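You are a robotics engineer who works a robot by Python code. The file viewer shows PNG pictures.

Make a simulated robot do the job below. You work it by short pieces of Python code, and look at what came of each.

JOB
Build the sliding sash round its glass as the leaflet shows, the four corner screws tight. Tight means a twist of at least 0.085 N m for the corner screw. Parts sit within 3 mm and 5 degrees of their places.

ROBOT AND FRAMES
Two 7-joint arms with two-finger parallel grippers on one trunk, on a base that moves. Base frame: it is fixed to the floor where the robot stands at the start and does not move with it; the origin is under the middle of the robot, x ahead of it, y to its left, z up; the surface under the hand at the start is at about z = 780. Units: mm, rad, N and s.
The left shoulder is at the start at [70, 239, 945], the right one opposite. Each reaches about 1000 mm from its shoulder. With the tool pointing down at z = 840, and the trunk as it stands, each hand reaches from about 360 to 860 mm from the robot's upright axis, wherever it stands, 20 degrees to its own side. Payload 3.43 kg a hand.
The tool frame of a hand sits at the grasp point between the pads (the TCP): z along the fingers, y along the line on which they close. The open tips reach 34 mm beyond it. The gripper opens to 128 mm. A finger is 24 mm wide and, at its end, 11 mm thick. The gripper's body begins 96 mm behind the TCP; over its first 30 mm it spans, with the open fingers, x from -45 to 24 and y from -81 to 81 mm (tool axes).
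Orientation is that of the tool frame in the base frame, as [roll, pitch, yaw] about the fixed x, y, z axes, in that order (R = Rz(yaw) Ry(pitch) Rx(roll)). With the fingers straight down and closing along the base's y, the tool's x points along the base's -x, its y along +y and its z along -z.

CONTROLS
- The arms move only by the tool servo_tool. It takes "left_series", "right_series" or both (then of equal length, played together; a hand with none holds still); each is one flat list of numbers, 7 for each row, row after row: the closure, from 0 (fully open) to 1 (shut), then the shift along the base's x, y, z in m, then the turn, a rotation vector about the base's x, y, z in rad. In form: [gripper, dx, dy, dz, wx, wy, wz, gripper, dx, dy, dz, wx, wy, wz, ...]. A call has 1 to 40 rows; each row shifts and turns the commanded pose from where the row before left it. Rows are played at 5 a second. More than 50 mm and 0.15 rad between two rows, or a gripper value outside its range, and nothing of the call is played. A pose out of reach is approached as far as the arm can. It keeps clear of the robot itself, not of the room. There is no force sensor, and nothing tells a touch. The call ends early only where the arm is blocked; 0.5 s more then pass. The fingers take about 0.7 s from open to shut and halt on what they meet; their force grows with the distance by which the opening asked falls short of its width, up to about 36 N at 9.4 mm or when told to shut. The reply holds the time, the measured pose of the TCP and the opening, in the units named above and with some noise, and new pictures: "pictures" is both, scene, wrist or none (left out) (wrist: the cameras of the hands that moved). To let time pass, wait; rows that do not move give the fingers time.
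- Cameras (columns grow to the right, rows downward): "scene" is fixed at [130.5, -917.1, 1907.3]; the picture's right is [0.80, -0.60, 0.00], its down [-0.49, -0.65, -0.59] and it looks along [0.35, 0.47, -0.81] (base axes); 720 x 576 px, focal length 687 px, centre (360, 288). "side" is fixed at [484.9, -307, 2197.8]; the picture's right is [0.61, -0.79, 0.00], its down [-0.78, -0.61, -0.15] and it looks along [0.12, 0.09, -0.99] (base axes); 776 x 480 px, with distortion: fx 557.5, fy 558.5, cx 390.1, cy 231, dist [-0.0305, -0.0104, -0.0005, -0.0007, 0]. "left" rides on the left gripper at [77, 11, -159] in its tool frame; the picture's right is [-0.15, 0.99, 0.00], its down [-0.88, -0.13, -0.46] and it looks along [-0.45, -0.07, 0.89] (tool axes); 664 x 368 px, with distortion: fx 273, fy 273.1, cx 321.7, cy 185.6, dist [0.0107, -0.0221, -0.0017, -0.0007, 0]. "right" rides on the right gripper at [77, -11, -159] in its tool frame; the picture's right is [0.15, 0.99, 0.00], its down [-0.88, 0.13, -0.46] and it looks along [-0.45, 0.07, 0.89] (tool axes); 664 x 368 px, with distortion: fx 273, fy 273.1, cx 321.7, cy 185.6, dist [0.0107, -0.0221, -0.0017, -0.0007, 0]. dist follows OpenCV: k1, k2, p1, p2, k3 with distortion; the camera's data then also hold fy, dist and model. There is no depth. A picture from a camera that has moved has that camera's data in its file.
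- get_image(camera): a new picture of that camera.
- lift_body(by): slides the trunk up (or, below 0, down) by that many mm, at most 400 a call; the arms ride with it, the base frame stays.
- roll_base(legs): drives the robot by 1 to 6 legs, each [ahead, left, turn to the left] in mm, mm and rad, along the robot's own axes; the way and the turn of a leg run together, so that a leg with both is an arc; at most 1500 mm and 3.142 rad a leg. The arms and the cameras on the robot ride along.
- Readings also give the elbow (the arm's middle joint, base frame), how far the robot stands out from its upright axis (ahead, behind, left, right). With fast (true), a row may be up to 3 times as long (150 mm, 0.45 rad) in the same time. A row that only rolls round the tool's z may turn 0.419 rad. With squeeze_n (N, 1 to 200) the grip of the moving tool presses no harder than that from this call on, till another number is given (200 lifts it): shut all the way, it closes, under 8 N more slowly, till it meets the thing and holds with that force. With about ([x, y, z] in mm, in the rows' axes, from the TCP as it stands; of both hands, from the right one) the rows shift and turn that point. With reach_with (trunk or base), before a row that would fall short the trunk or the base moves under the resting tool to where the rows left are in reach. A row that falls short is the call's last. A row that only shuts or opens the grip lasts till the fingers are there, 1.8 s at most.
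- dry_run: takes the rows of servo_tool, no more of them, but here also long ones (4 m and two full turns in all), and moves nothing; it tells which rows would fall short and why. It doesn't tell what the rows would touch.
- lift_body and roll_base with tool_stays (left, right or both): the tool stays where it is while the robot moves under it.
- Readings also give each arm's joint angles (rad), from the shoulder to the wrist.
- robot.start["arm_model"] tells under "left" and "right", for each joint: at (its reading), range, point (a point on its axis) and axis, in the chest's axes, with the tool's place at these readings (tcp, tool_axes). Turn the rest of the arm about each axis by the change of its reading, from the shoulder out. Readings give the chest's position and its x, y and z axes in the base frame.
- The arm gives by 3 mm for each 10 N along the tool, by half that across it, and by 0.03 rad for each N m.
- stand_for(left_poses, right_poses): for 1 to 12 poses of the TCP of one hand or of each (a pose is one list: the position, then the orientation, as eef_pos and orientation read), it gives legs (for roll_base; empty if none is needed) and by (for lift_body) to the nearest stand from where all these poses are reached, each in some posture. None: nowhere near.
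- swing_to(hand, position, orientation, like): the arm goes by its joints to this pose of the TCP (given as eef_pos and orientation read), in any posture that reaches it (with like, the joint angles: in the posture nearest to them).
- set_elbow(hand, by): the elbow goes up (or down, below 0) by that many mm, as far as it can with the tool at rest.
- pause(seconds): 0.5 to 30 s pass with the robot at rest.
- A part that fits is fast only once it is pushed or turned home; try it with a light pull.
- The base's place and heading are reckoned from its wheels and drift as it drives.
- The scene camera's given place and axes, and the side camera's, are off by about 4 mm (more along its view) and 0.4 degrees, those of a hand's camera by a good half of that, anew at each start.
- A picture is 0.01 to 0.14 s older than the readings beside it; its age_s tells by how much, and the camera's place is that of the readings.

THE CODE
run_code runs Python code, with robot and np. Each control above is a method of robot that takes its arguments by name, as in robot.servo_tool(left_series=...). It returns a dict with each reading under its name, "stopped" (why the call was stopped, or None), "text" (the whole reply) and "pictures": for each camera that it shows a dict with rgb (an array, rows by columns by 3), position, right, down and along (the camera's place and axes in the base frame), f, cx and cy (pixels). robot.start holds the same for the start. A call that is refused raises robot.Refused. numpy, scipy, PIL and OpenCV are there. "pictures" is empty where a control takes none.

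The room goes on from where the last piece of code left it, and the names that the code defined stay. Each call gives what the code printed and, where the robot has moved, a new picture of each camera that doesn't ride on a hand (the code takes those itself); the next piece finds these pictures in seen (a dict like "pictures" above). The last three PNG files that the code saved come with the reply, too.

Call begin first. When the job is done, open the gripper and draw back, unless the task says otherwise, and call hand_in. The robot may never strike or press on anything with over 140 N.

Request:
begin()

```text
The code runs in /workdir/runs/start0.
t: 0.0
left_eef_pos: [522.0, -26.6, 1174.3]
left_orientation: [3.139, -0.003, 3.141]
left_opening: 127.8
left_joint angles: [2.358, 0.065, -1.529, 1.035, -0.892, 2.009, -1.997]
left_elbow: [370.4, 235.3, 1249.4]
right_eef_pos: [414.6, -415.2, 1146.7]
right_orientation: [3.139, -0.002, 3.141]
right_opening: 128.1
right_joint angles: [2.92, 0.895, -2.262, 1.602, 2.328, -2.012, 0.593]
right_elbow: [154.6, -559.6, 1220.0]
trunk travel left (down, up): [-425.0, 515.0]
robot x, y, heading: [-1.6, -1.4, -0.001]
stands out: [575.0, 299.0, 308.0, 646.0]
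chest position: [2.8, -1.8, 944.7]
chest axes: [[1.0, 0.0, -0.0031], [0.0, 1.0, 0.0017], [0.0031, -0.0017, 1.0]]
at 0 s; pictures: scene, side
```

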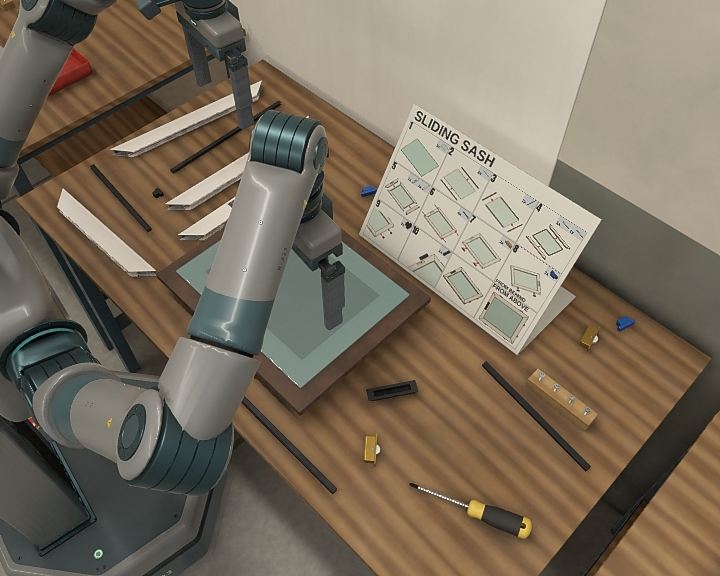

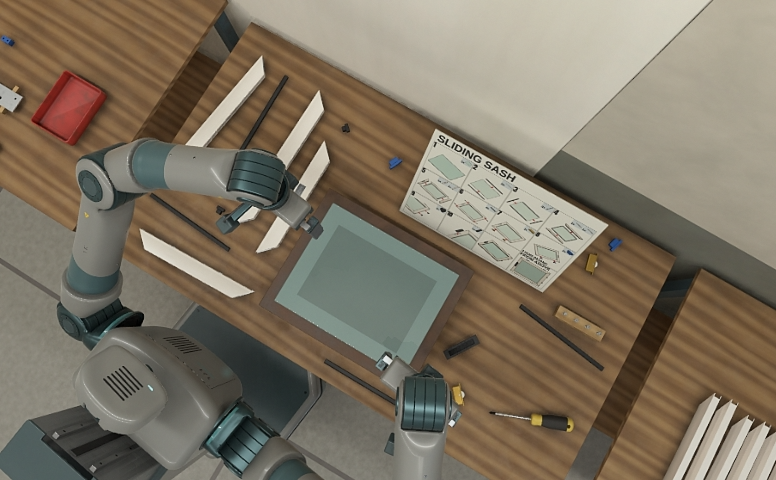

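```python
import numpy as np, json
from PIL import Image
print(robot.start.keys())
for k,v in robot.start.items():
    if k not in ('pictures',): print(k, v)
print([m for m in dir(robot) if not m.startswith('_')])
for c in ['left','right']:
    r=robot.get_image(camera=c)
    p=r['pictures'][c]
    print({k:v for k,v in p.items() if k!='rgb'})
    Image.fromarray(p['rgb']).save(f'{c}.png')
p=robot.start['pictures']['scene']
Image.fromarray(p['rgb']).crop((340,90,620,370)).resize((1120,1120),Image.LANCZOS).save('leaf.png')
```

```text
dict_keys(['stopped', 'text', 't', 'left_eef_pos', 'left_orientation', 'left_opening', 'left_joint angles', 'left_elbow', 'right_eef_pos', 'right_orientation', 'right_opening', 'right_joint angles', 'right_elbow', 'trunk travel left (down, up)', 'robot x, y, heading', 'stands out', 'chest position', 'chest axes', 'pictures', 'arm_model'])
stopped None
text t: 0.0
left_eef_pos: [522.0, -26.6, 1174.3]
left_orientation: [3.139, -0.003, 3.141]
left_opening: 127.8
left_joint angles: [2.358, 0.065, -1.529, 1.035, -0.892, 2.009, -1.997]
left_elbow: [370.4, 235.3, 1249.4]
right_eef_pos: [414.6, -415.2, 1146.7]
right_orientation: [3.139, -0.002, 3.141]
right_opening: 128.1
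right_joint angles: [2.92, 0.895, -2.262, 1.602, 2.328, -2.012, 0.593]
right_elbow: [154.6, -559.6, 1220.0]
trunk travel left (down, up): [-425.0, 515.0]
robot x, y, heading: [-1.6, -1.4, -0.001]
stands out: [575.0, 299.0, 308.0, 646.0]
chest position: [2.8, -1.8, 944.7]
chest axes: [[1.0, 0.0, -0.0031], [0.0, 1.0, 0.0017], [0.0031, -0.0017, 1.0]]
t 0.0
left_eef_pos [522.0, -26.6, 1174.3]
left_orientation [3.139, -0.003, 3.141]
left_opening 127.8
left_joint angles [2.358, 0.065, -1.529, 1.035, -0.892, 2.009, -1.997]
left_elbow [370.4, 235.3, 1249.4]
right_eef_pos [414.6, -415.2, 1146.7]
right_orientation [3.139, -0.002, 3.141]
right_opening 128.1
right_joint angles [2.92, 0.895, -2.262, 1.602, 2.328, -2.012, 0.593]
right_elbow [154.6, -559.6, 1220.0]
trunk travel left (down, up) [-425.0, 515.0]
robot x, y, heading [-1.6, -1.4, -0.001]
stands out [575.0, 299.0, 308.0, 646.0]
chest position [2.8, -1.8, 944.7]
chest axes [[1.0, 0.0, -0.0031], [0.0, 1.0, 0.0017], [0.0031, -0.0017, 1.0]]
arm_model {'left': {'at': [2.35759, 0.0651, -1.52891, 1.03568, -0.89221, 2.00852, -1.99648], 'range': [[-1.15192, 2.96706], [-0.40143, 2.56563], [-2.56563, 2.56563], [0.03491, 2.51327], [-2.86234, 2.86234], [-2.00713, 2.00713], [-3.00197, 3.00197]], 'point': [[67.0, 164.9, 0.3], [67.0, 241.0, 0.2], [157.3, 249.6, 91.2], [368.5, 236.9, 306.3], [428.0, 166.6, 371.0], [513.1, -22.0, 468.9], [513.4, -22.1, 413.9]], 'axis': [[0.0, -1.0, 0.0017], [-0.7103, 0.0012, 0.7039], [-0.7024, -0.0662, -0.7087], [0.7116, -0.043, -0.7013], [-0.3719, 0.8238, -0.4279], [0.9107, 0.4131, 0.0037], [-0.0052, 0.0024, 1.0]], 'slides': [False, False, False, False, False, False, False], 'tcp': [514.3, -22.5, 232.9], 'tool_axes': [[-1.0, -0.0001, -0.0052], [-0.0001, 1.0, -0.0025], [0.0052, -0.0024, -1.0]]}, 'right': {'at':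 [2.91941, 0.89605, -2.26125, 1.60186, 2.32897, -2.01149, 0.59289], 'range': [[-1.15192, 2.96706], [-0.40143, 2.56563], [-2.56563, 2.56563], [0.03491, 2.51327], [-2.86234, 2.86234], [-2.00713, 2.00713], [-3.00197, 3.00197]], 'point': [[67.0, -161.7, 0.8], [67.0, -237.8, 1.0], [84.5, -338.1, 79.5], [149.7, -556.2, 277.4], [235.5, -526.6, 344.0], [406.7, -410.7, 442.3], [407.0, -410.9, 387.3]], 'axis': [[0.0, -1.0, 0.0017], [0.9761, -0.0004, -0.2172], [0.1357, -0.7799, 0.611], [-0.6445, 0.3989, 0.6523], [0.7479, 0.5062, 0.4294], [0.5585, -0.8295, 0.0051], [0.0053, -0.0025, -1.0]], 'slides': [False, False, False, False, False, False, False], 'tcp': [407.9, -411.3, 206.3], 'tool_axes': [[-1.0, 0.0003, -0.0053], [0.0003, 1.0, -0.0025], [0.0053, -0.0025, -1.0]]}}
['Refused', 'start']
{'position': array([ 445.3,  -14.4, 1333. ]), 'right': array([1.459e-01, 9.893e-01, 1.000e-04]), 'down': array([ 0.8814, -0.1301,  0.4542]), 'along': array([ 0.4493, -0.0662, -0.891 ]), 'f': 273.0, 'cx': 321.7, 'cy': 185.6, 'fy': 273.1, 'dist': array([ 0.0107, -0.0221, -0.0017, -0.0007,  0.    ]), 'model': 'radial', 'age_s': 0.028}
{'position': array([ 340.5, -429.4, 1306.2]), 'right': array([-1.443e-01,  9.896e-01,  4.000e-04]), 'down': array([0.8807, 0.1282, 0.4559]), 'along': array([ 0.4511,  0.0662, -0.89  ]), 'f': 273.0, 'cx': 321.7, 'cy': 185.6, 'fy': 273.1, 'dist': array([ 0.0107, -0.0221, -0.0017, -0.0007,  0.    ]), 'model': 'radial', 'age_s': 0.038}
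at 0 s; pictures: left.png, right.png, leaf.png
```

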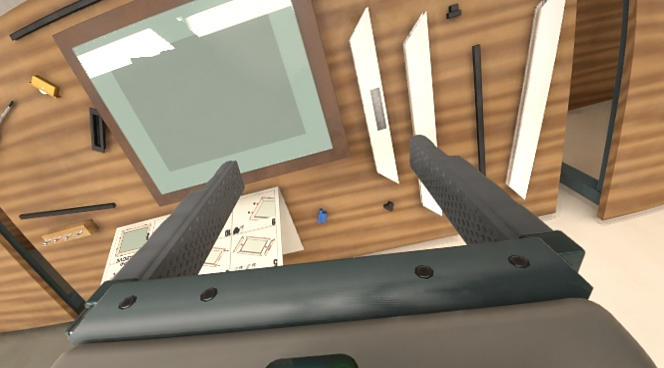

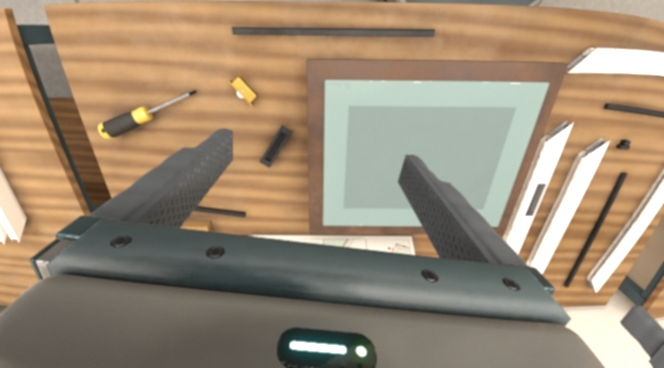

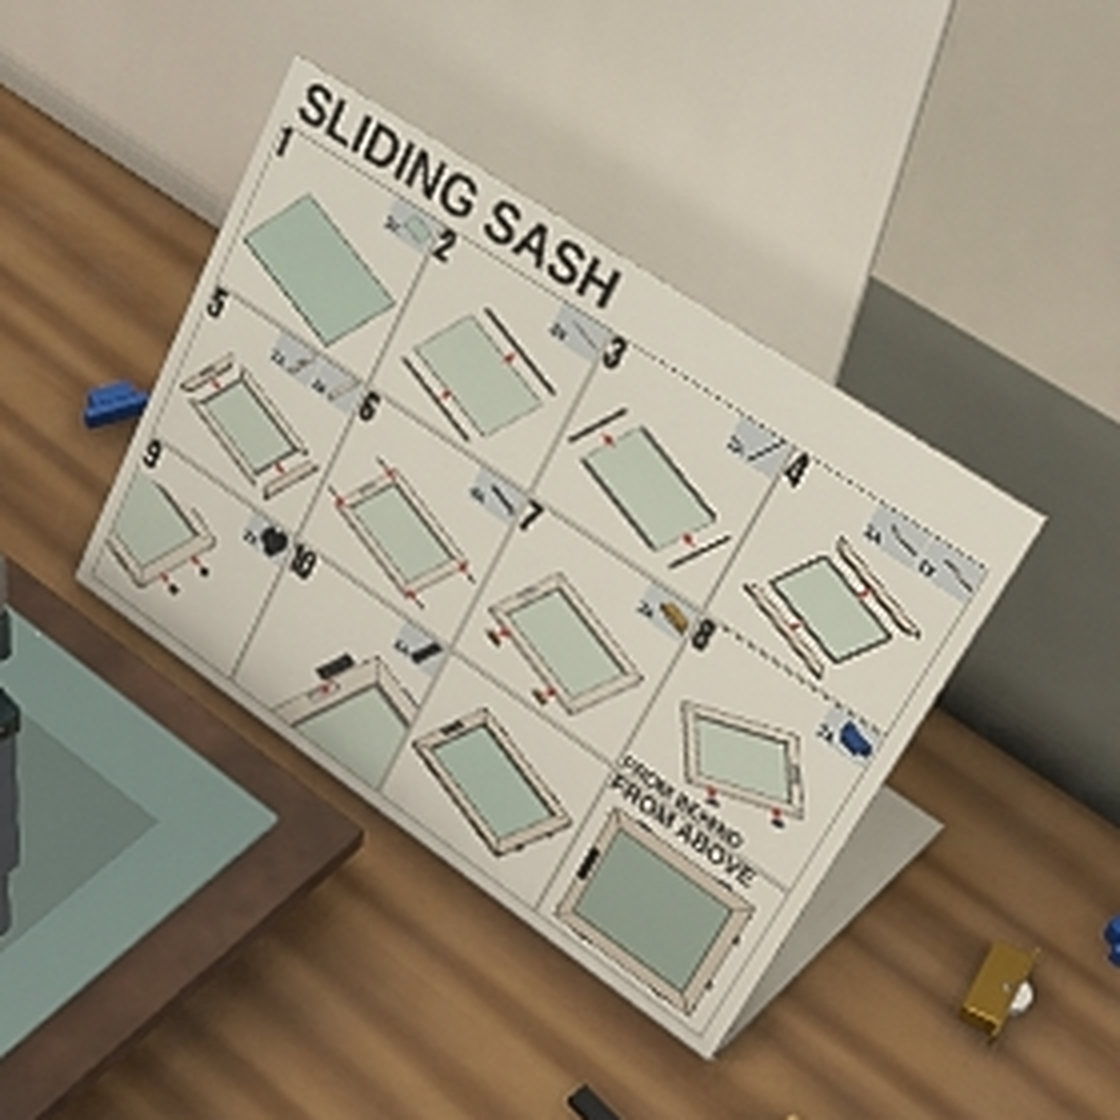

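```python
lib = r'''
import numpy as np, cv2, time, pickle, os
from PIL import Image, ImageDraw
from scipy.spatial.transform import Rotation as Rot
np.set_printoptions(precision=3, suppress=True, linewidth=160)
A=lambda *a: np.array(a,float)
def unit(v):
    v=np.array(v,float); return v/np.linalg.norm(v)
def camK(p):
    K=np.array([[p['f'],0,p['cx']],[0,p.get('fy',p['f']),p['cy']],[0,0,1.]])
    d=np.array(p.get('dist',[0,0,0,0,0]),float)
    return K,d
def camR(p): return np.array([p['right'],p['down'],p['along']],float)
def ray(p,uv):
    K,d=camK(p)
    n=cv2.undistortPoints(np.array(uv,float).reshape(-1,1,2),K,d).reshape(-1,2)
    v=np.c_[n,np.ones(len(n))]@camR(p)
    v/=np.linalg.norm(v,axis=1)[:,None]
    return v[0] if np.ndim(uv)==1 else v
def onz(p,uv,z):
    v=ray(p,uv); o=np.array(p['position'],float)
    if v.ndim==1: return o+v*(z-o[2])/v[2]
    return o+v*((z-o[2])/v[:,2])[:,None]
def onplane(p,uv,p0,n):
    v=ray(p,uv); o=np.array(p['position'],float); n=np.array(n,float)
    if v.ndim==1: return o+v*((np.array(p0)-o)@n)/(v@n)
    return o+v*(((np.array(p0)-o)@n)/(v@n))[:,None]
def proj(p,X):
    X=np.array(X,float); c=(X.reshape(-1,3)-p['position'])@camR(p).T
    K,d=camK(p)
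    x=c[:,0]/c[:,2]; y=c[:,1]/c[:,2]; r2=x*x+y*y
    rad=1+d[0]*r2+d[1]*r2*r2
    xd=x*rad+2*d[2]*x*y+d[3]*(r2+2*x*x); yd=y*rad+d[2]*(r2+2*y*y)+2*d[3]*x*y
    uv=np.c_[K[0,0]*xd+K[0,2],K[1,1]*yd+K[1,2]]
    uv[(c[:,2]<1)|(r2>2.6)]=-1e4
    return uv[0] if X.ndim==1 else uv
def tri(*obs):
    M=np.zeros((3,3)); b=np.zeros(3)
    for p,uv in obs:
        v=ray(p,uv); P=np.eye(3)-np.outer(v,v); M+=P; b+=P@np.array(p['position'],float)
    X=np.linalg.solve(M,b)
    return X,[np.round(proj(p,X)-uv,1).tolist() for p,uv in obs]
def warp(p,O,U,V,nu,nv,interp=cv2.INTER_CUBIC):
    uu,vv=np.meshgrid(np.arange(nu),np.arange(nv))
    X=np.array(O)+uu[...,None]*np.array(U)+vv[...,None]*np.array(V)
    uv=proj(p,X.reshape(-1,3)).reshape(nv,nu,2).astype(np.float32)
    return cv2.remap(p['rgb'],uv[...,0],uv[...,1],interp)
def ortho(p,x0,x1,y0,y1,z,s=2.0,grid=50,name=None):
    # picture: up = +x, right = -y
    im=warp(p,(x1,y1,z),(0,-1/s,0),(-1/s,0,0),int((y1-y0)*s),int((x1-x0)*s))
    I=Image.fromarray(im); D=ImageDraw.Draw(I)
    if grid:
        for x in np.arange(np.ceil(x0/grid)*grid,x1,grid):
            r=(x1-x)*s; D.text((2,r-5),f'{x:.0f}',fill=(255,0,0))
            for y in np.arange(np.ceil(y0/grid)*grid,y1,grid):
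                c=(y1-y)*s; D.line([(c-3,r),(c+3,r)],fill=(255,0,0)); D.line([(c,r-3),(c,r+3)],fill=(255,0,0))
        for y in np.arange(np.ceil(y0/grid)*grid,y1,grid):
            D.text(((y1-y)*s-10,2),f'{y:.0f}',fill=(255,0,0))
    if name: I.save(name)
    return I
def crop(p,box=None,s=3,name=None,grid=20,gamma=1.0,pts=None,rot=False):
    rgb=p['rgb']
    if box is None: box=(0,0,rgb.shape[1],rgb.shape[0])
    box=[int(round(b)) for b in box]
    if gamma!=1: rgb=(255*(rgb/255.)**gamma).astype(np.uint8)
    I=Image.fromarray(rgb).crop(box); I=I.resize((int(I.width*s),int(I.height*s)),Image.BICUBIC)
    D=ImageDraw.Draw(I)
    if pts is not None:
        for u,v in np.array(pts).reshape(-1,2):
            c=(u+.5-box[0])*s; r=(v+.5-box[1])*s
            D.line([(c-4,r),(c+4,r)],fill=(0,255,0)); D.line([(c,r-4),(c,r+4)],fill=(0,255,0))
    if grid and not rot:
        for u in range(int(np.ceil(box[0]/grid)*grid),box[2],grid):
            c=(u+.5-box[0])*s; D.line([(c,0),(c,6)],fill=(255,0,0)); D.text((c-8,7),str(u),fill=(255,0,0))
            for v in range(int(np.ceil(box[1]/grid)*grid),box[3],grid):
                r=(v+.5-box[1])*s; D.rectangle([c-.5,r-.5,c+.5,r+.5],fill=(255,0,0))
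        for v in range(int(np.ceil(box[1]/grid)*grid),box[3],grid):
            r=(v+.5-box[1])*s; D.line([(0,r),(6,r)],fill=(255,0,0)); D.text((8,r-5),str(v),fill=(255,0,0))
    if rot: I=I.rotate(180)
    if name: I.save(name)
    return I
def Rz(d): return Rot.from_euler('z',d,degrees=True).as_matrix()
def Ry(d): return Rot.from_euler('y',d,degrees=True).as_matrix()
def Rx(d): return Rot.from_euler('x',d,degrees=True).as_matrix()
RD=np.diag([-1.,1,-1])
def rpy(R): return Rot.from_matrix(R).as_euler('xyz').tolist()
def Rof(o): return Rot.from_euler('xyz',o).as_matrix()
'''
open('lib.py','w').write(lib); exec(lib)
S0=robot.start['pictures']
sc,sd=S0['scene'],S0['side']
for n,a,b in [('leaf TL',(414,104),(435,129)),('leaf TR',(601,219),(608,224)),('leaf BL',(359.5,234),(400,210)),('leaf BR',(518,354),(542,292)),
  ('board FR',(431,299),(473,272)),('glass FR',(409,294.5),(457,277)),('board NL',(157,274),(260,303)),('glass NL',(175,272),(275,300)),('table FR',(711,357),(676,258)),('table FL',(261,60),(252,20))]:
    print(n,*tri((sc,a),(sd,b)))
ortho(sd,250,1050,-850,600,780,s=1,name='o1.png')
ortho(sc,250,1050,-850,600,780,s=1,name='o2.png')
```

```text
leaf TL [ 847.89  -142.376 1055.914] [[1.9, -0.4], [-1.7, 0.7]]
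leaf TR [ 907.219 -551.963 1055.844] [[1.4, -0.3], [-1.1, 0.3]]
leaf BL [ 703.356 -163.868  798.553] [[2.3, -0.4], [-1.8, 0.8]]
leaf BR [ 759.389 -574.027  798.892] [[0.7, -0.1], [-0.5, 0.2]]
board FR [ 686.687 -403.86   845.945] [[0.6, -0.1], [-0.5, 0.2]]
glass FR [ 651.3   -379.577  863.201] [[0.4, -0.1], [-0.4, 0.2]]
board NL [306.836 -39.607 842.331] [[3.6, -0.3], [-2.6, 1.3]]
glass NL [335.44  -65.434 853.339] [[3.8, -0.3], [-2.8, 1.4]]
table FR [1037.21  -794.882  803.369] [[0.6, -0.1], [-0.5, 0.1]]
table FL [869.222 479.631 787.996] [[4.2, -0.4], [-3.8, 1.6]]
at 0 s; pictures: o1.png, o2.png
```

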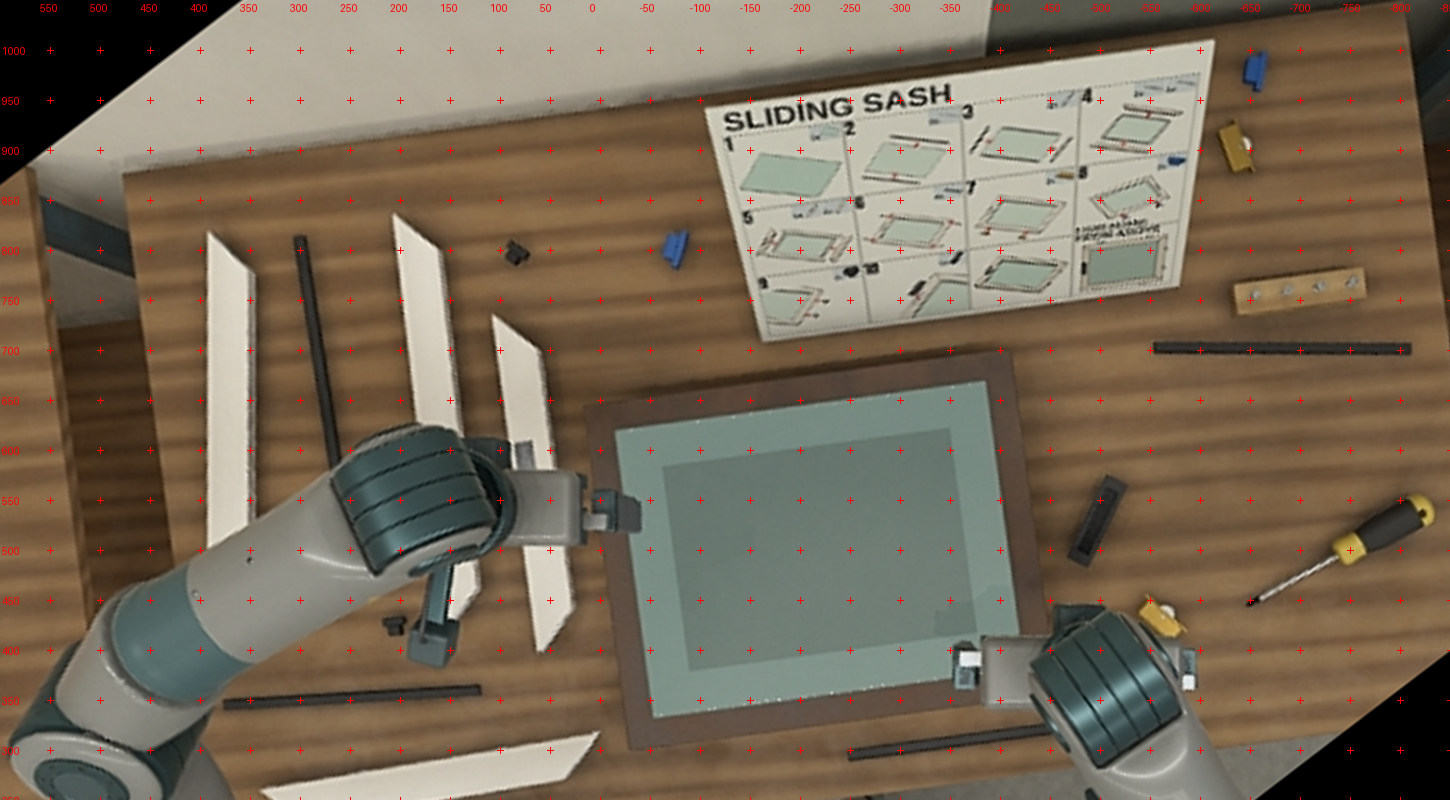

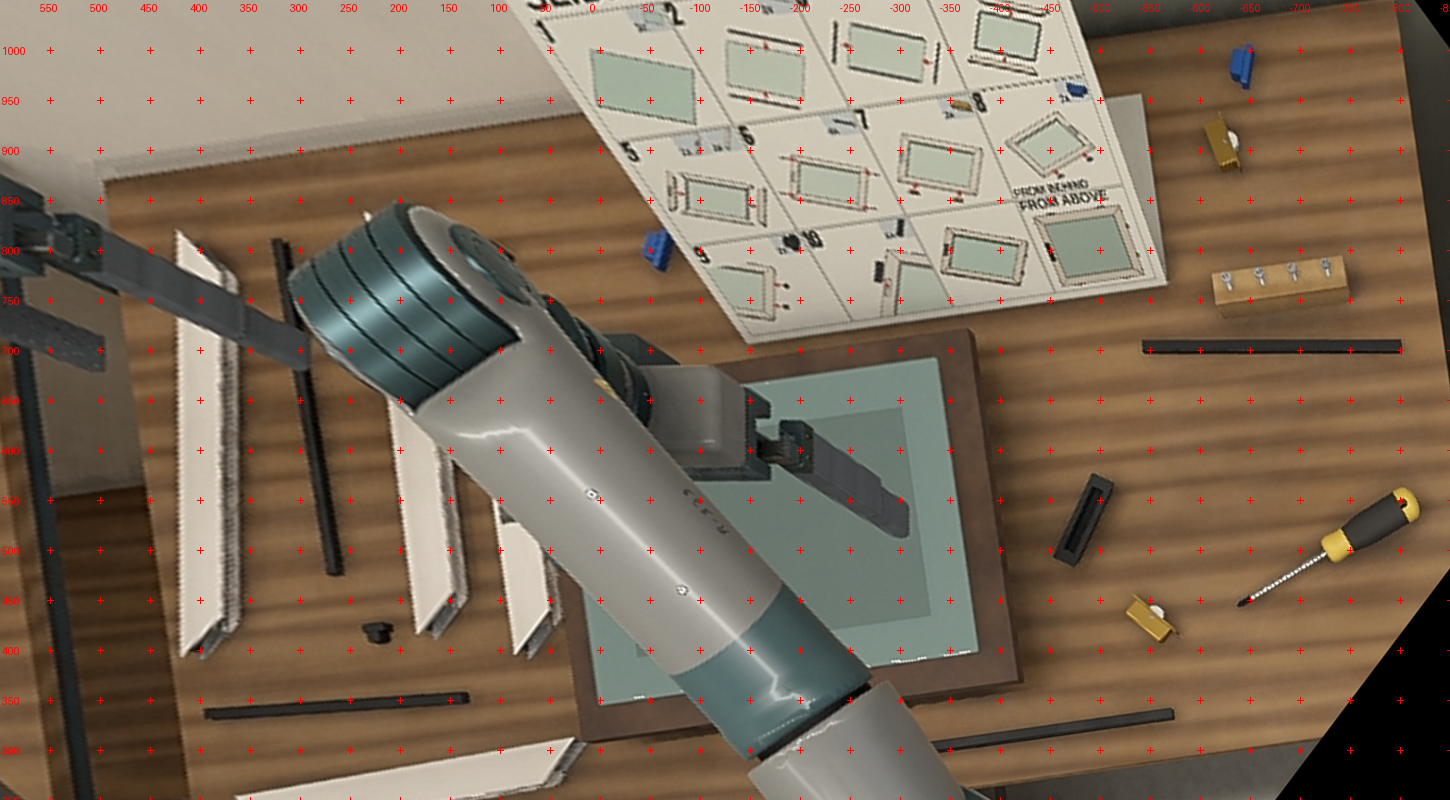

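```python
lib2 = r'''
ST={k:v for k,v in robot.start.items()}
GR={'left':0.0,'right':0.0}
PICS={}
def upd(r):
    for k,v in r.items():
        if k!='pictures': ST[k]=v
    if r.get('stopped'): print('STOPPED:',r['stopped'])
    return r
def pose(h): return np.array(ST[h+'_eef_pos'],float), Rof(ST[h+'_orientation'])
def mkrows(p0,R0,p1,R1,g,step=35,rstep=0.12,n=None):
    d=np.array(p1,float)-p0; w=Rot.from_matrix(R1@R0.T).as_rotvec()
    if n is None: n=max(1,int(np.ceil(max(np.linalg.norm(d)/step,np.linalg.norm(w)/rstep))))
    return [[float(g),*(d/n/1000),*(w/n)] for i in range(n)]
def flat(rows): return [float(x) for r in rows for x in r]
def play(L=None,R=None,**kw):
    n=max(len(L or []),len(R or []))
    if L is not None: L=L+[[L[-1][0],0,0,0,0,0,0]]*(n-len(L))
    if R is not None: R=R+[[R[-1][0],0,0,0,0,0,0]]*(n-len(R))
    for i in range(0,n,40):
        a={}
        if L is not None: a['left_series']=flat(L[i:i+40]); GR['left']=L[min(n,i+40)-1][0]
        if R is not None: a['right_series']=flat(R[i:i+40]); GR['right']=R[min(n,i+40)-1][0]
        r=upd(robot.servo_tool(**a,**kw))
        if r.get('stopped'): break
    return r
def playh(h,rows,**kw): return play(**{'L' if h=='left' else 'R':rows},**kw)
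def err(h,p,R):
    p0,R0=pose(h); return np.array(p)-p0, np.degrees(Rot.from_matrix(R@R0.T).as_rotvec())
def go(h,p=None,R=None,g=None,step=35,rstep=0.12,quiet=False,**kw):
    p0,R0=pose(h)
    if p is None: p=p0
    if R is None: R=R0
    if g is None: g=GR[h]
    r=playh(h,mkrows(p0,R0,p,R,g,step,rstep),**kw)
    e,w=err(h,p,R)
    if not quiet or np.linalg.norm(e)>3: print(h,'at',pose(h)[0],'err',e.round(1),w.round(1),'open',ST[h+'_opening'])
    return r
def dry(h,*poses):
    p0,R0=pose(h); rows=[]
    for p,R in poses:
        rows+=mkrows(p0,R0,p,R,GR[h],120,0.4); p0,R0=np.array(p,float),R
    r=robot.dry_run(**{h+'_series':flat(rows)}); print(len(rows),'rows:',r['text']); return r
def snap(c,name=None):
    r=robot.get_image(camera=c); p=r['pictures'][c]
    for k,v in r.items():
        if k!='pictures': ST[k]=v
    if c in GR: p['tcp']=pose(c)
    if name: PICS[name]=p
    return p
def show(p,name,s=2,rot=False,gamma=1.0,grid=40,pts=None): return crop(p,None,s,name,grid=grid,rot=rot,gamma=gamma,pts=pts)
def toolR(z,x):
    z=unit(z); x=np.array(x,float); x=unit(x-z*(x@z)); return np.c_[x,np.cross(z,x),z]
'''
open('lib2.py','w').write(lib2); exec(lib2)
r=go('right',A(330,-620,1150),RD)
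print(r['text'])
TLc,TRc,BLc=A(848,-142,1043),A(907,-552,1043),A(703,-164,785)
lu=unit(TRc-TLc); lv=unit(BLc-TLc); ln=np.cross(lv,lu); print(lu,lv,ln)
Rl=toolR(-ln,lv)
def leafpose(u,v,d):
    # camera straight in front of (u,v)
    cam=TLc+lu*u+lv*v+ln*d
    return cam-Rl@A(77,11,-159),Rl
for u,v in [(100,100),(310,100),(310,240),(100,240)]:
    p,R=leafpose(u,v+35,260); print(p); dry('left',(p,R))
```

```text
right at [ 407.8 -427.9 1147.9] err [ -77.8 -192.1    2.1] [-0.1 -0.1  0. ] open 128.1
t: 1.5
left_eef_pos: [521.7, -26.6, 1174.5]
left_orientation: [3.139, -0.003, 3.141]
left_opening: 127.8
left_joint angles: [2.358, 0.065, -1.529, 1.033, -0.892, 2.011, -1.997]
left_elbow: [372.2, 231.4, 1252.0]
right_eef_pos: [407.8, -427.9, 1147.9]
right_orientation: [3.139, -0.002, 3.141]
right_opening: 128.1
right_joint angles: [2.965, 0.902, -2.32, 1.597, 2.33, -2.014, 0.553]
right_elbow: [140.8, -562.0, 1221.2]
right hand out of reach, approached as far as the arm can: row 1 (row 1: joint 1, 6 at its end (1 is at the shoulder); short by 14.0 mm and 0.0 rad)
right joints allow a turn about the tool's z of: [2.443, -3.491]
trunk travel left (down, up): [-425.0, 515.0]
robot x, y, heading: [-1.6, -1.4, -0.001]
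stands out: [575.0, 299.0, 308.0, 649.0]
chest position: [2.7, -1.8, 944.4]
chest axes: [[1.0, 0.0, -0.0031], [0.0, 1.0, 0.0017], [0.0031, -0.0017, 1.0]]
[ 0.142 -0.99   0.   ] [-0.489 -0.074 -0.869] [-0.86  -0.124  0.494]
[ 748.583 -268.671 1042.524]
3 rows: left hand would fall short: row 3 (row 3: the arm would meet the robot's body; short by 89.0 mm and 0.279 rad; no clear posture reaches the last pose from here; it does with the base 0.0 mm ahead and -100.0 to the left; it does with the tool turned by [-0.122, -0.017, -0.227] rad about the base axes; with reach_with the robot looks for a place from which the rows are in reach)
[ 778.495 -476.53  1042.524]
5 rows: left hand would fall short: row 2, 3, 4, 5 (row 2: the arm would meet the robot's body; short by 36.0 mm and 0.07 rad; no clear posture reaches the last pose from here; it does with the base 0.0 mm ahead and -300.0 to the left; with reach_with the robot looks for a place from which the rows are in reach)
[ 710.092 -486.909  920.814]
5 rows: left hand would fall short: row 3, 4, 5 (row 3: the arm would meet the robot's body; short by 112.0 mm and 0.209 rad; no clear posture reaches the last pose from here; it does with the base 0.0 mm ahead and -300.0 to the left; with reach_with the robot looks for a place from which the rows are in reach)
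[ 680.181 -279.05   920.814]
4 rows: left hand would fall short: row 4 (row 4: the arm would meet the robot's body; short by 84.0 mm and 0.227 rad; no clear posture reaches the last pose from here; it does with the base -71.0 mm ahead and -71.0 to the left; it does with the tool turned by [-0.122, -0.017, -0.227] rad about the base axes; with reach_with the robot looks for a place from which the rows are in reach)
at 2 s; pictures: scene, side
```

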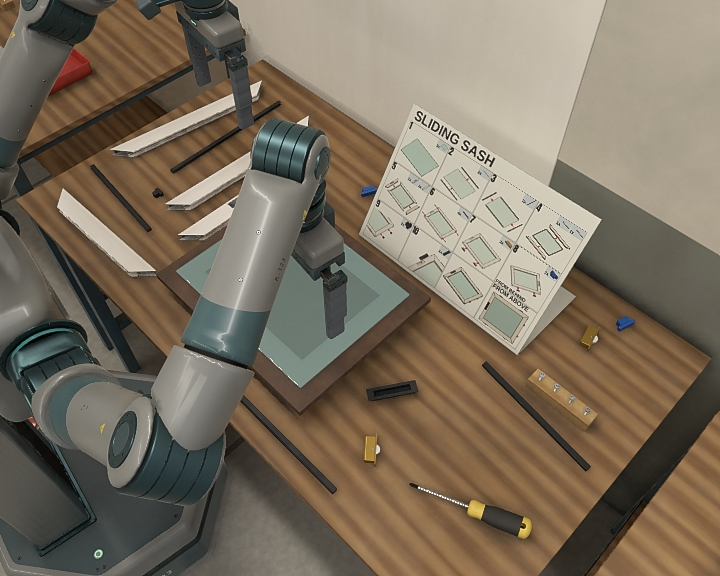

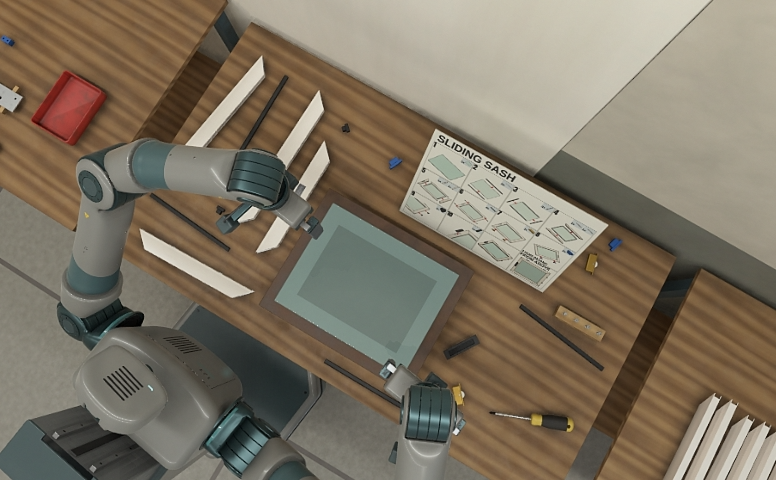

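```python
lib3 = r'''
from scipy.optimize import least_squares
AM=robot.start['arm_model']
def chest():
    return np.array(ST['chest position'],float), np.array(ST['chest axes'],float).T
def _rod(a,t):
    K=np.array([[0,-a[2],a[1]],[a[2],0,-a[0]],[-a[1],a[0],0]])
    return np.eye(3)+np.sin(t)*K+(1-np.cos(t))*K@K
_AX={h:[unit(a) for a in AM[h]['axis']] for h in AM}
_PT={h:np.array(AM[h]['point'],float) for h in AM}
LIM={h:np.array(AM[h]['range'],float) for h in AM}
def fk(h,q,ch=None,full=False):
    m=AM[h]; cp,cR=ch or chest()
    R=cR.copy(); t=cp.copy(); pts=[]; axs=[]
    for i in range(7):
        P=_PT[h][i]; pts.append(R@P+t); axs.append(R@_AX[h][i])
        Ri=_rod(_AX[h][i],q[i]-m['at'][i]); t=t+R@(P-Ri@P); R=R@Ri
    p=R@np.array(m['tcp'])+t; Rt=R@np.array(m['tool_axes']).T
    return (p,Rt,np.array(pts),np.array(axs)) if full else (p,Rt)
def ik1(h,p,R,q0,ch=None,it=60,mar=0.03,center=0.0):
    q=np.array(q0,float); lo,hi=LIM[h][:,0]+mar,LIM[h][:,1]-mar; mid=(lo+hi)/2; half=(hi-lo)/2
    for k in range(it):
        pp,RR,pts,axs=fk(h,q,ch,True)
        e=np.r_[(p-pp)/300,cv2.Rodrigues(R@RR.T)[0].ravel()]
        if np.linalg.norm(e)<2e-3 and (center==0 or k>25): break
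        J=np.r_[np.cross(axs,pp-pts).T/300,axs.T]
        if np.linalg.norm(e)>0.5: e*=0.5/np.linalg.norm(e)
        Ji=J.T@np.linalg.inv(J@J.T+1e-3*np.eye(6))
        dq=Ji@e
        if center and k<it-10: dq+=(np.eye(7)-Ji@J)@(-center*((q-mid)/half)**5)
        qn=q+dq; bad=(qn<lo)|(qn>hi)
        if bad.any():
            J2=J.copy(); J2[:,bad]=0; dq=J2.T@np.linalg.inv(J2@J2.T+1e-3*np.eye(6))@e; dq[bad]=(qn-q)[bad]
        q=np.clip(q+dq,lo,hi)
    pp,RR=fk(h,q,ch)
    return q,np.linalg.norm(np.r_[(p-pp)/300,cv2.Rodrigues(R@RR.T)[0].ravel()])
def margin(h,q): return float(np.min(np.minimum(q-LIM[h][:,0],LIM[h][:,1]-q)))
def iks(h,p,R,ch=None,n=20,seed=0):
    rng=np.random.default_rng(seed); out=[]
    for i in range(n):
        q,e=ik1(h,np.array(p,float),R,rng.uniform(LIM[h][:,0],LIM[h][:,1]),ch,center=0.5)
        if e<6e-3 and all(np.abs(q-o).max()>0.4 for o in out): out.append(q)
    out.sort(key=lambda q:-margin(h,q)); return out
def qnow(h): return np.array(ST[h+'_joint angles'],float)
def pik(h,p,R,ch=None,n=20):
    for q in iks(h,p,R,ch,n): print('  ',q.round(2),'mar',round(margin(h,q),2),'elbow',fk(h,q,ch,True)[2][3].round(0))
def swing(h,p,R,like=None):
    a=dict(hand=h,position=[float(x) for x in p],orientation=rpy(R))
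    if like is not None: a['like']=[float(x) for x in like]
    r=upd(robot.swing_to(**a)); e,w=err(h,p,R); print(h,'swung',pose(h)[0],e.round(1),w.round(1),qnow(h).round(2),ST[h+'_elbow']); return r
'''
open('lib3.py','w').write(lib3); exec(lib3)
for h in GR: print(fk(h,qnow(h)),pose(h)[0])
t=time.time()
for dz in (0,200,350):
    cp,cR=chest(); ch=(cp+A(0,0,dz),cR)
    print(dz); pik('right',A(450,-400,850),RD,ch,14)
print(time.time()-t)
```

```text
(array([ 517.824,  -24.082, 1176.289]), array([[-1.   , -0.001,  0.001],
       [-0.001,  1.   , -0.   ],
       [-0.001, -0.   , -1.   ]])) [ 521.7  -26.6 1174.5]
(array([ 404.616, -426.427, 1149.805]), array([[-1.   ,  0.   ,  0.001],
       [ 0.   ,  1.   ,  0.   ],
       [-0.001,  0.   , -1.   ]])) [ 407.8 -427.9 1147.9]
0
   [-0.42  2.08  0.53  2.13 -1.14  1.38 -2.39] mar 0.39 elbow [ 186. -606. 1137.]
   [-0.38  2.11  0.47  2.13  2.02 -1.34  0.73] mar 0.39 elbow [ 184. -599. 1151.]
   [ 1.99  1.25 -1.64  2.13 -1.29  1.78 -2.24] mar 0.23 elbow [ 221. -637. 1009.]
   [ 2.4  -0.37  2.15  2.13 -2.19 -1.06 -1.36] mar 0.03 elbow [ 360. -110. 1234.]
200
   [-0.78  2.17  0.3   2.19 -1.52  0.87 -2.22] mar 0.32 elbow [ 268. -588. 1301.]
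   [-0.78  2.17  0.3   2.19  1.62 -0.88  0.92] mar 0.32 elbow [ 267. -588. 1300.]
   [ 1.3   1.29 -1.43  2.19 -1.7   1.52 -2.25] mar 0.32 elbow [ 215. -642. 1109.]
   [ 1.01  1.26 -1.09  2.19  1.41 -1.62  0.88] mar 0.32 elbow [ 211. -639. 1074.]
   [ 1.97 -0.32  2.24  2.19  1.54  0.92  1.42] mar 0.08 elbow [ 459. -129. 1288.]
   [ 1.94 -0.35  2.2   2.19 -1.59 -0.98 -1.73] mar 0.06 elbow [ 461. -119. 1274.]
350
   [ 0.94  1.2  -1.41  2.04 -1.97  1.3  -2.26] mar 0.47 elbow [ 222. -627. 1190.]
   [ 1.54 -0.36  2.18  2.04 -1.24 -1.04 -1.78] mar 0.04 elbow [ 480. -115. 1265.]
1.8383009433746338
at 2 s; pictures: none, as the robot has not moved
```

```python
r=upd(robot.lift_body(by=250,tool_stays='both')); print(r['text'])
r=upd(robot.roll_base(legs=[[0,-200,0.0],[0,-50,0.131]])); print(r['text'])
```

```text
t: 5.8
left_eef_pos: [521.7, -26.7, 1173.8]
left_orientation: [3.139, -0.003, 3.141]
left_opening: 127.8
left_joint angles: [2.086, 0.229, -1.658, 1.684, -1.07, 1.552, -1.714]
left_elbow: [442.2, 302.0, 1398.8]
right_eef_pos: [407.0, -428.6, 1145.6]
right_orientation: [3.139, -0.002, 3.141]
right_opening: 128.1
right_joint angles: [2.838, 1.236, -2.482, 2.157, 2.025, -1.658, 0.766]
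right_elbow: [142.5, -638.4, 1343.1]
trunk travel left (down, up): [-675.0, 265.0]
robot x, y, heading: [-1.6, -1.4, -0.001]
stands out: [567.0, 299.0, 364.0, 724.0]
chest position: [3.8, -1.1, 1195.2]
chest axes: [[1.0, 0.0, -0.0032], [0.0, 1.0, 0.0018], [0.0032, -0.0018, 1.0]]
t: 8.8
left_eef_pos: [525.0, -209.2, 1172.7]
left_orientation: [-3.141, -0.001, -3.014]
left_opening: 127.8
left_joint angles: [2.087, 0.229, -1.658, 1.682, -1.07, 1.553, -1.716]
left_elbow: [402.2, 110.6, 1401.7]
right_eef_pos: [461.3, -624.0, 1147.5]
right_orientation: [3.14, -0.002, -3.016]
right_opening: 128.1
right_joint angles: [2.838, 1.232, -2.48, 2.155, 2.026, -1.66, 0.766]
right_elbow: [225.3, -866.9, 1340.4]
trunk travel left (down, up): [-675.0, 265.0]
robot x, y, heading: [4.4, -248.1, 0.128]
stands out: [567.0, 299.0, 366.0, 722.0]
chest position: [7.8, -251.2, 1194.4]
chest axes: [[0.992, 0.1262, -0.0032], [-0.1262, 0.992, 0.0009], [0.0033, -0.0005, 1.0]]
at 9 s; pictures: scene, side
```

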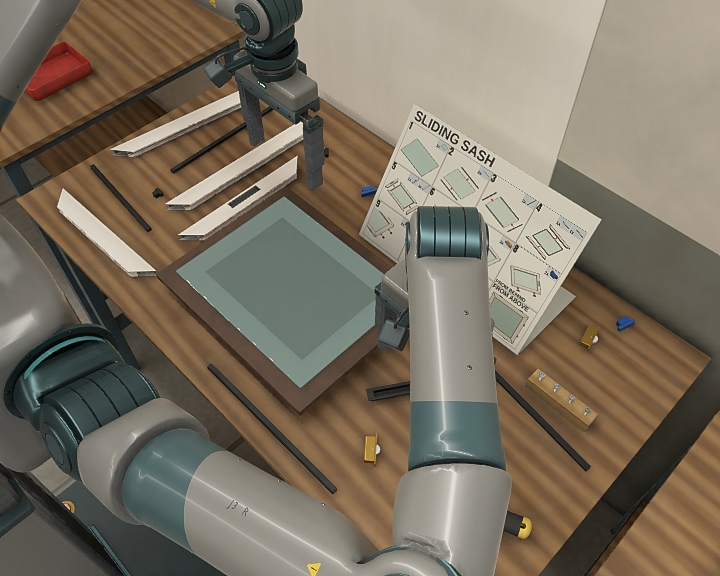

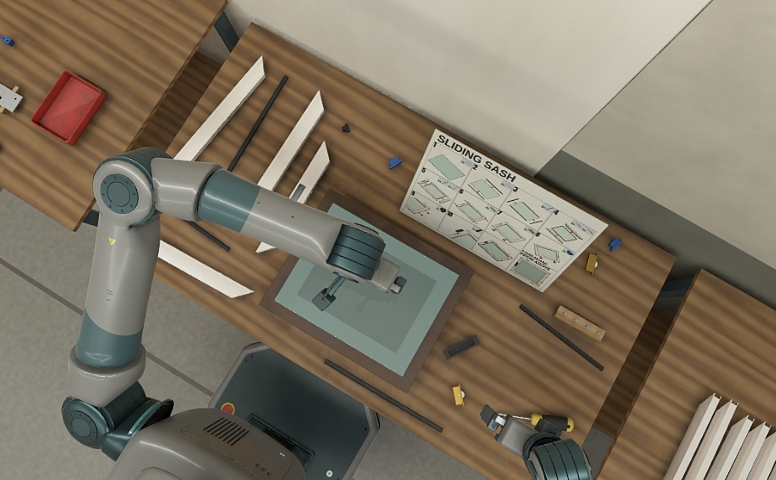

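```python
for u,v in [(100,100),(310,100),(310,240),(100,240)]:
    p,R=leafpose(u,v+35,280); print(p); dry('left',(p,R))
p,R=leafpose(110,150,330)
r=dry('left',(p,R))
```

```text
[ 731.374 -271.148 1052.407]
3 rows: every row is in reach
[ 761.285 -479.007 1052.407]
4 rows: left hand would fall short: row 4 (row 4: joint 2 at its end (1 is at the shoulder); short by 39.0 mm and 0.105 rad; no clear posture reaches the last pose from here; it does with the base 0.0 mm ahead and -100.0 to the left; it does with the tool turned by [-0.122, -0.017, -0.227] rad about the base axes; with reach_with the robot looks for a place from which the rows are in reach)
[ 692.882 -489.385  930.697]
4 rows: left hand would fall short: row 4 (row 4: joint 2 at its end (1 is at the shoulder); short by 37.0 mm and 0.087 rad; no clear posture reaches the last pose from here; it does with the base -71.0 mm ahead and -71.0 to the left; it does with the tool turned by [-0.122, -0.017, -0.227] rad about the base axes; with reach_with the robot looks for a place from which the rows are in reach)
[ 662.971 -281.526  930.697]
3 rows: every row is in reach
3 rows: every row is in reach
at 9 s; pictures: scene, side
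```

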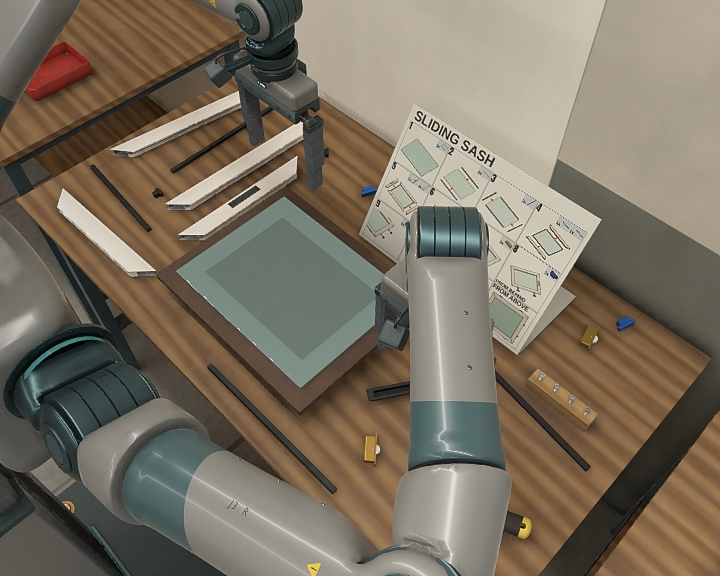

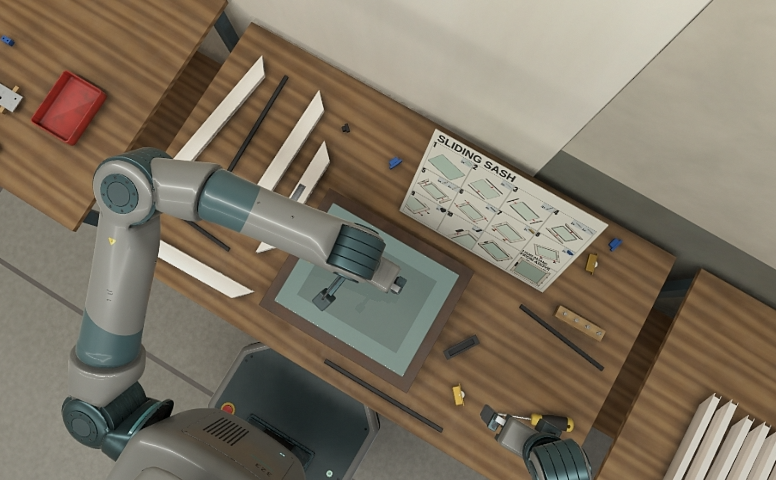

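```python
p,R=leafpose(130,90,300)
go('left',p,R)
P=snap('left','lf1'); show(P,'a.png',rot=True)
```

```text
left at [ 738.9 -301.3 1102.8] err [ 1.5  1.3 -1.4] [-0.1 -0.  -0. ] open 127.8
at 12 s; pictures: scene, side, a.png
```

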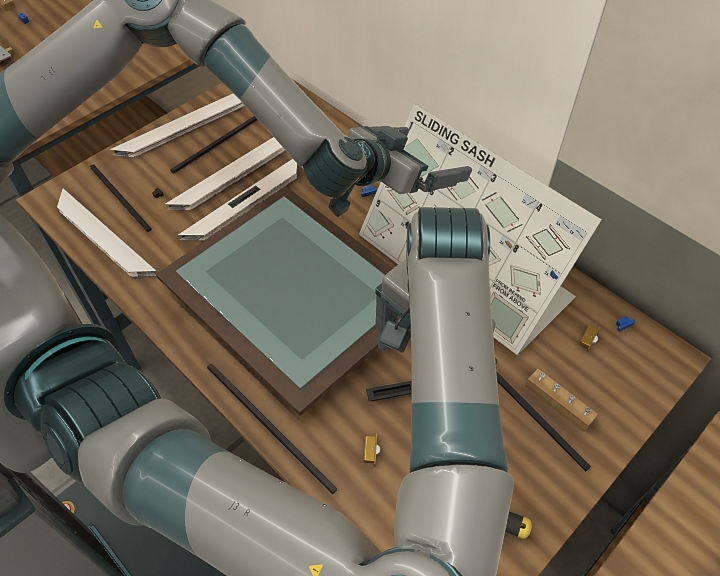

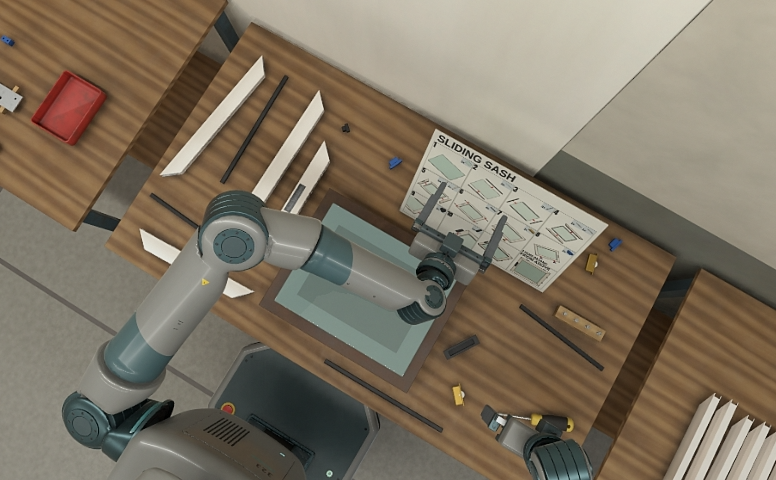

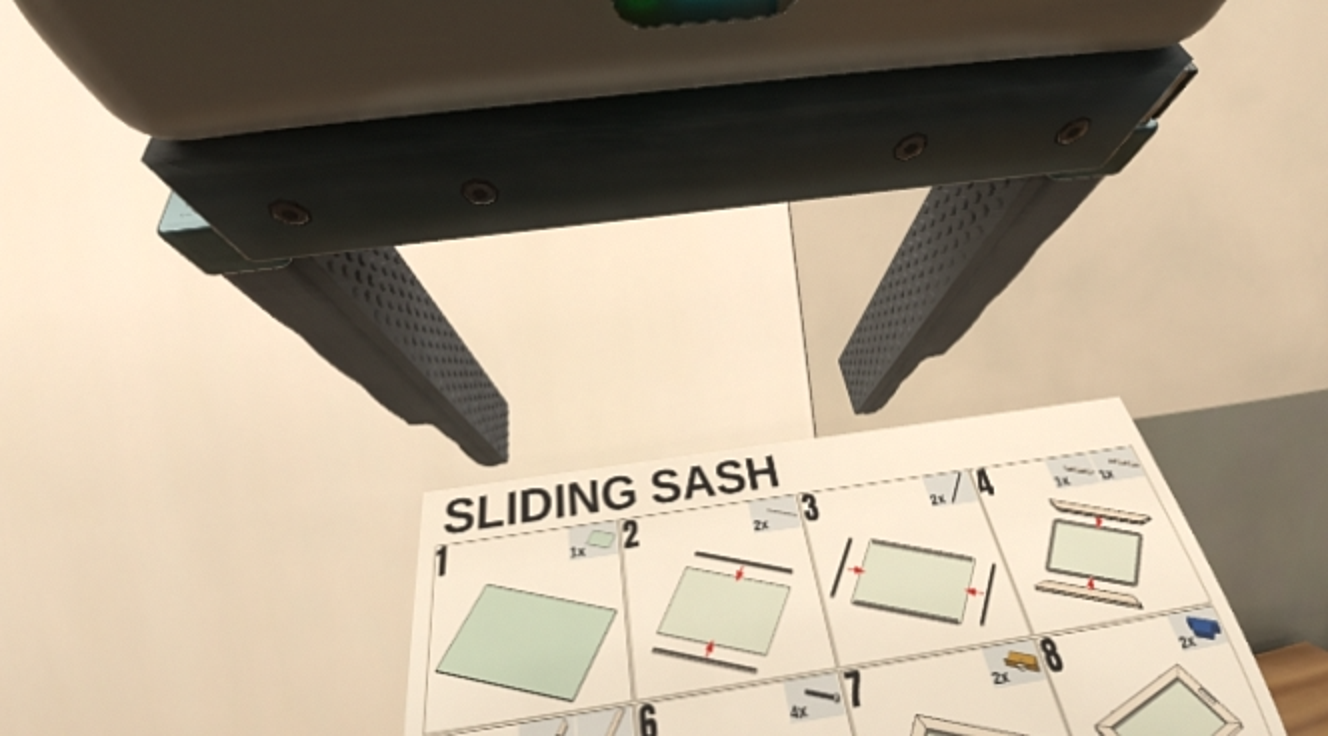

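```python
def unrot(c,r,s=2): return (663-(c+.5)/s+.5, 367-(r+.5)/s+.5)
P=PICS['lf1']
print(tri((sc,(414,104)),(sd,(435,129)),(P,unrot(424,491))))
print(tri((sc,(601,219)),(sd,(608,224)),(P,unrot(1118,397))))
p,R=leafpose(130,230,300)
go('left',p,R)
P=snap('left','lf2'); show(P,'a.png',rot=True)
```

```text
(array([ 849.79 , -140.554, 1051.313]), [[1.9, 0.7], [-2.0, 0.2], [-0.1, 1.2]])
(array([ 912.131, -550.578, 1047.713]), [[1.4, 1.1], [-1.9, -1.3], [-1.8, 1.3]])
left at [ 670.4 -310.7  980.4] err [ 1.6  0.3 -0.7] [-0.2 -0.  -0.1] open 127.8
at 14 s; pictures: scene, side, a.png
```

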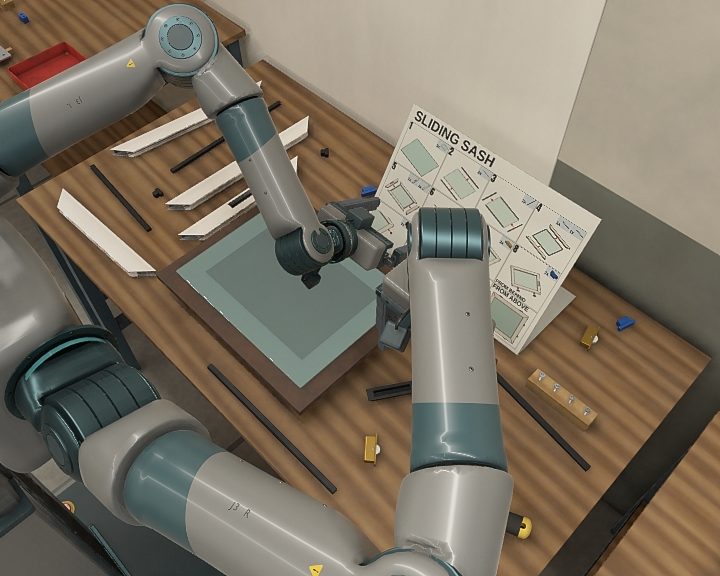

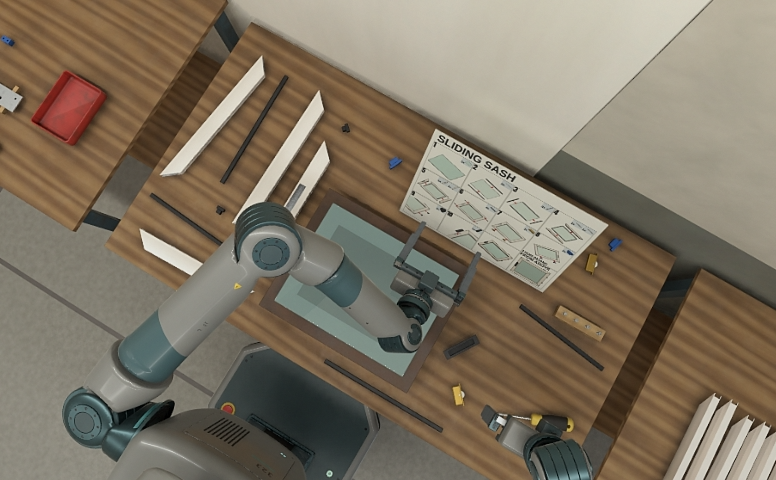

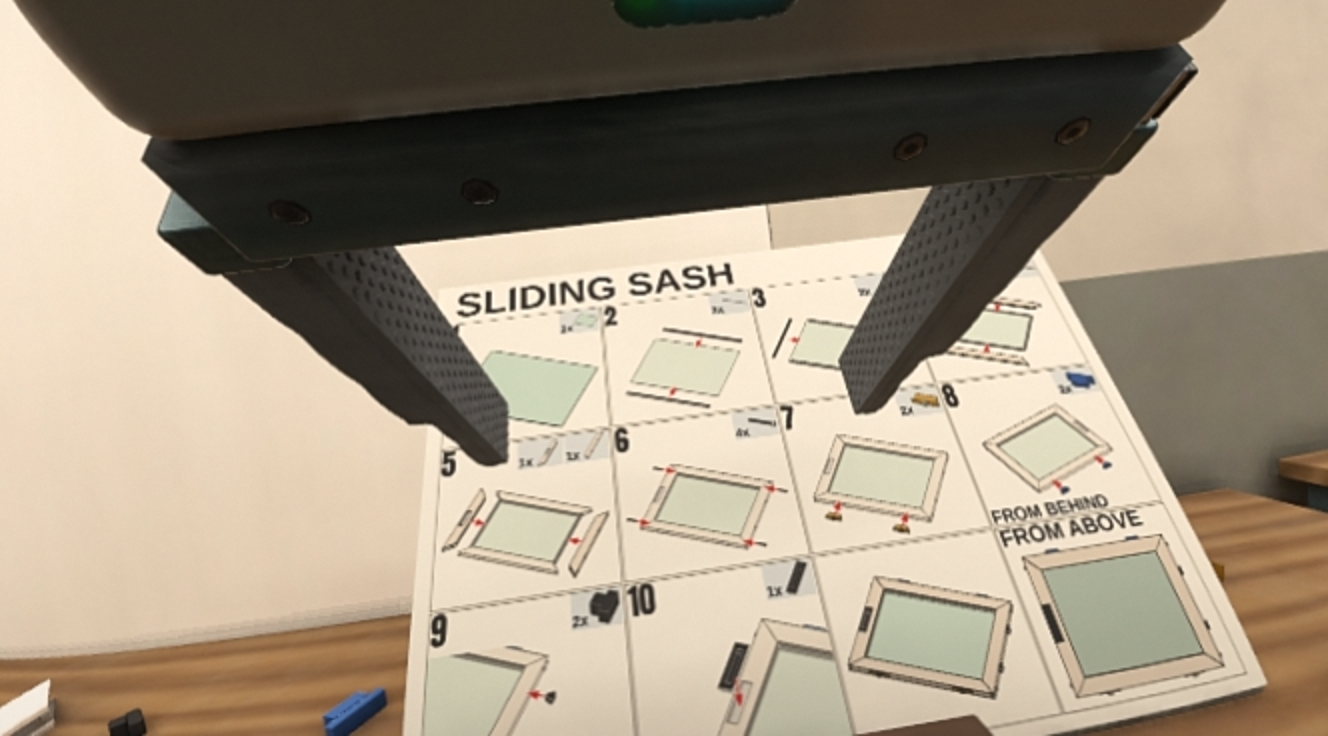

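```python
P1,P2=PICS['lf1'],PICS['lf2']
for n,a,b in [('TL',(424,491),(440,288)),('p2 arrow',(741,573),(699,341)),('roller',(1022,661),(925,399)),('blue',(1203,627),(1081,380)),('screw',(822,694),(761,422))]:
    X,e=tri((P1,unrot(*a)),(P2,unrot(*b))); print(n,X,e,(X-TLc)@np.c_[lu,lv,ln])
X,e=tri((P2,unrot(1265,688)),(sc,(518,354)),(sd,(542,292))); print(X,e,(X-TLc)@np.c_[lu,lv,ln])
```

```text
TL [ 855.781 -137.346 1048.545] [[-0.7, 0.0], [0.6, 0.1]] [-3.498 -8.967 -4.532]
p2 arrow [ 843.119 -308.747  990.25 ] [[-0.1, 0.0], [0.1, -0.0]] [164.352  60.605  -1.219]
roller [ 831.674 -439.559  938.64 ] [[-0.1, -0.0], [0.1, -0.0]] [292.199 120.761  -0.677]
blue [ 847.033 -538.723  936.756] [[-0.2, 0.0], [0.2, -0.1]] [392.541 122.246  -2.545]
screw [ 819.986 -340.373  938.098] [[0.0, -0.0], [-0.0, 0.0]] [192.361 119.59   -3.169]
[ 764.464 -571.906  787.377] [[-4.5, 0.5], [0.7, 0.8], [-1.2, -1.8]] [413.624 294.912  -1.205]
at 14 s; pictures: none, as the robot has not moved
```

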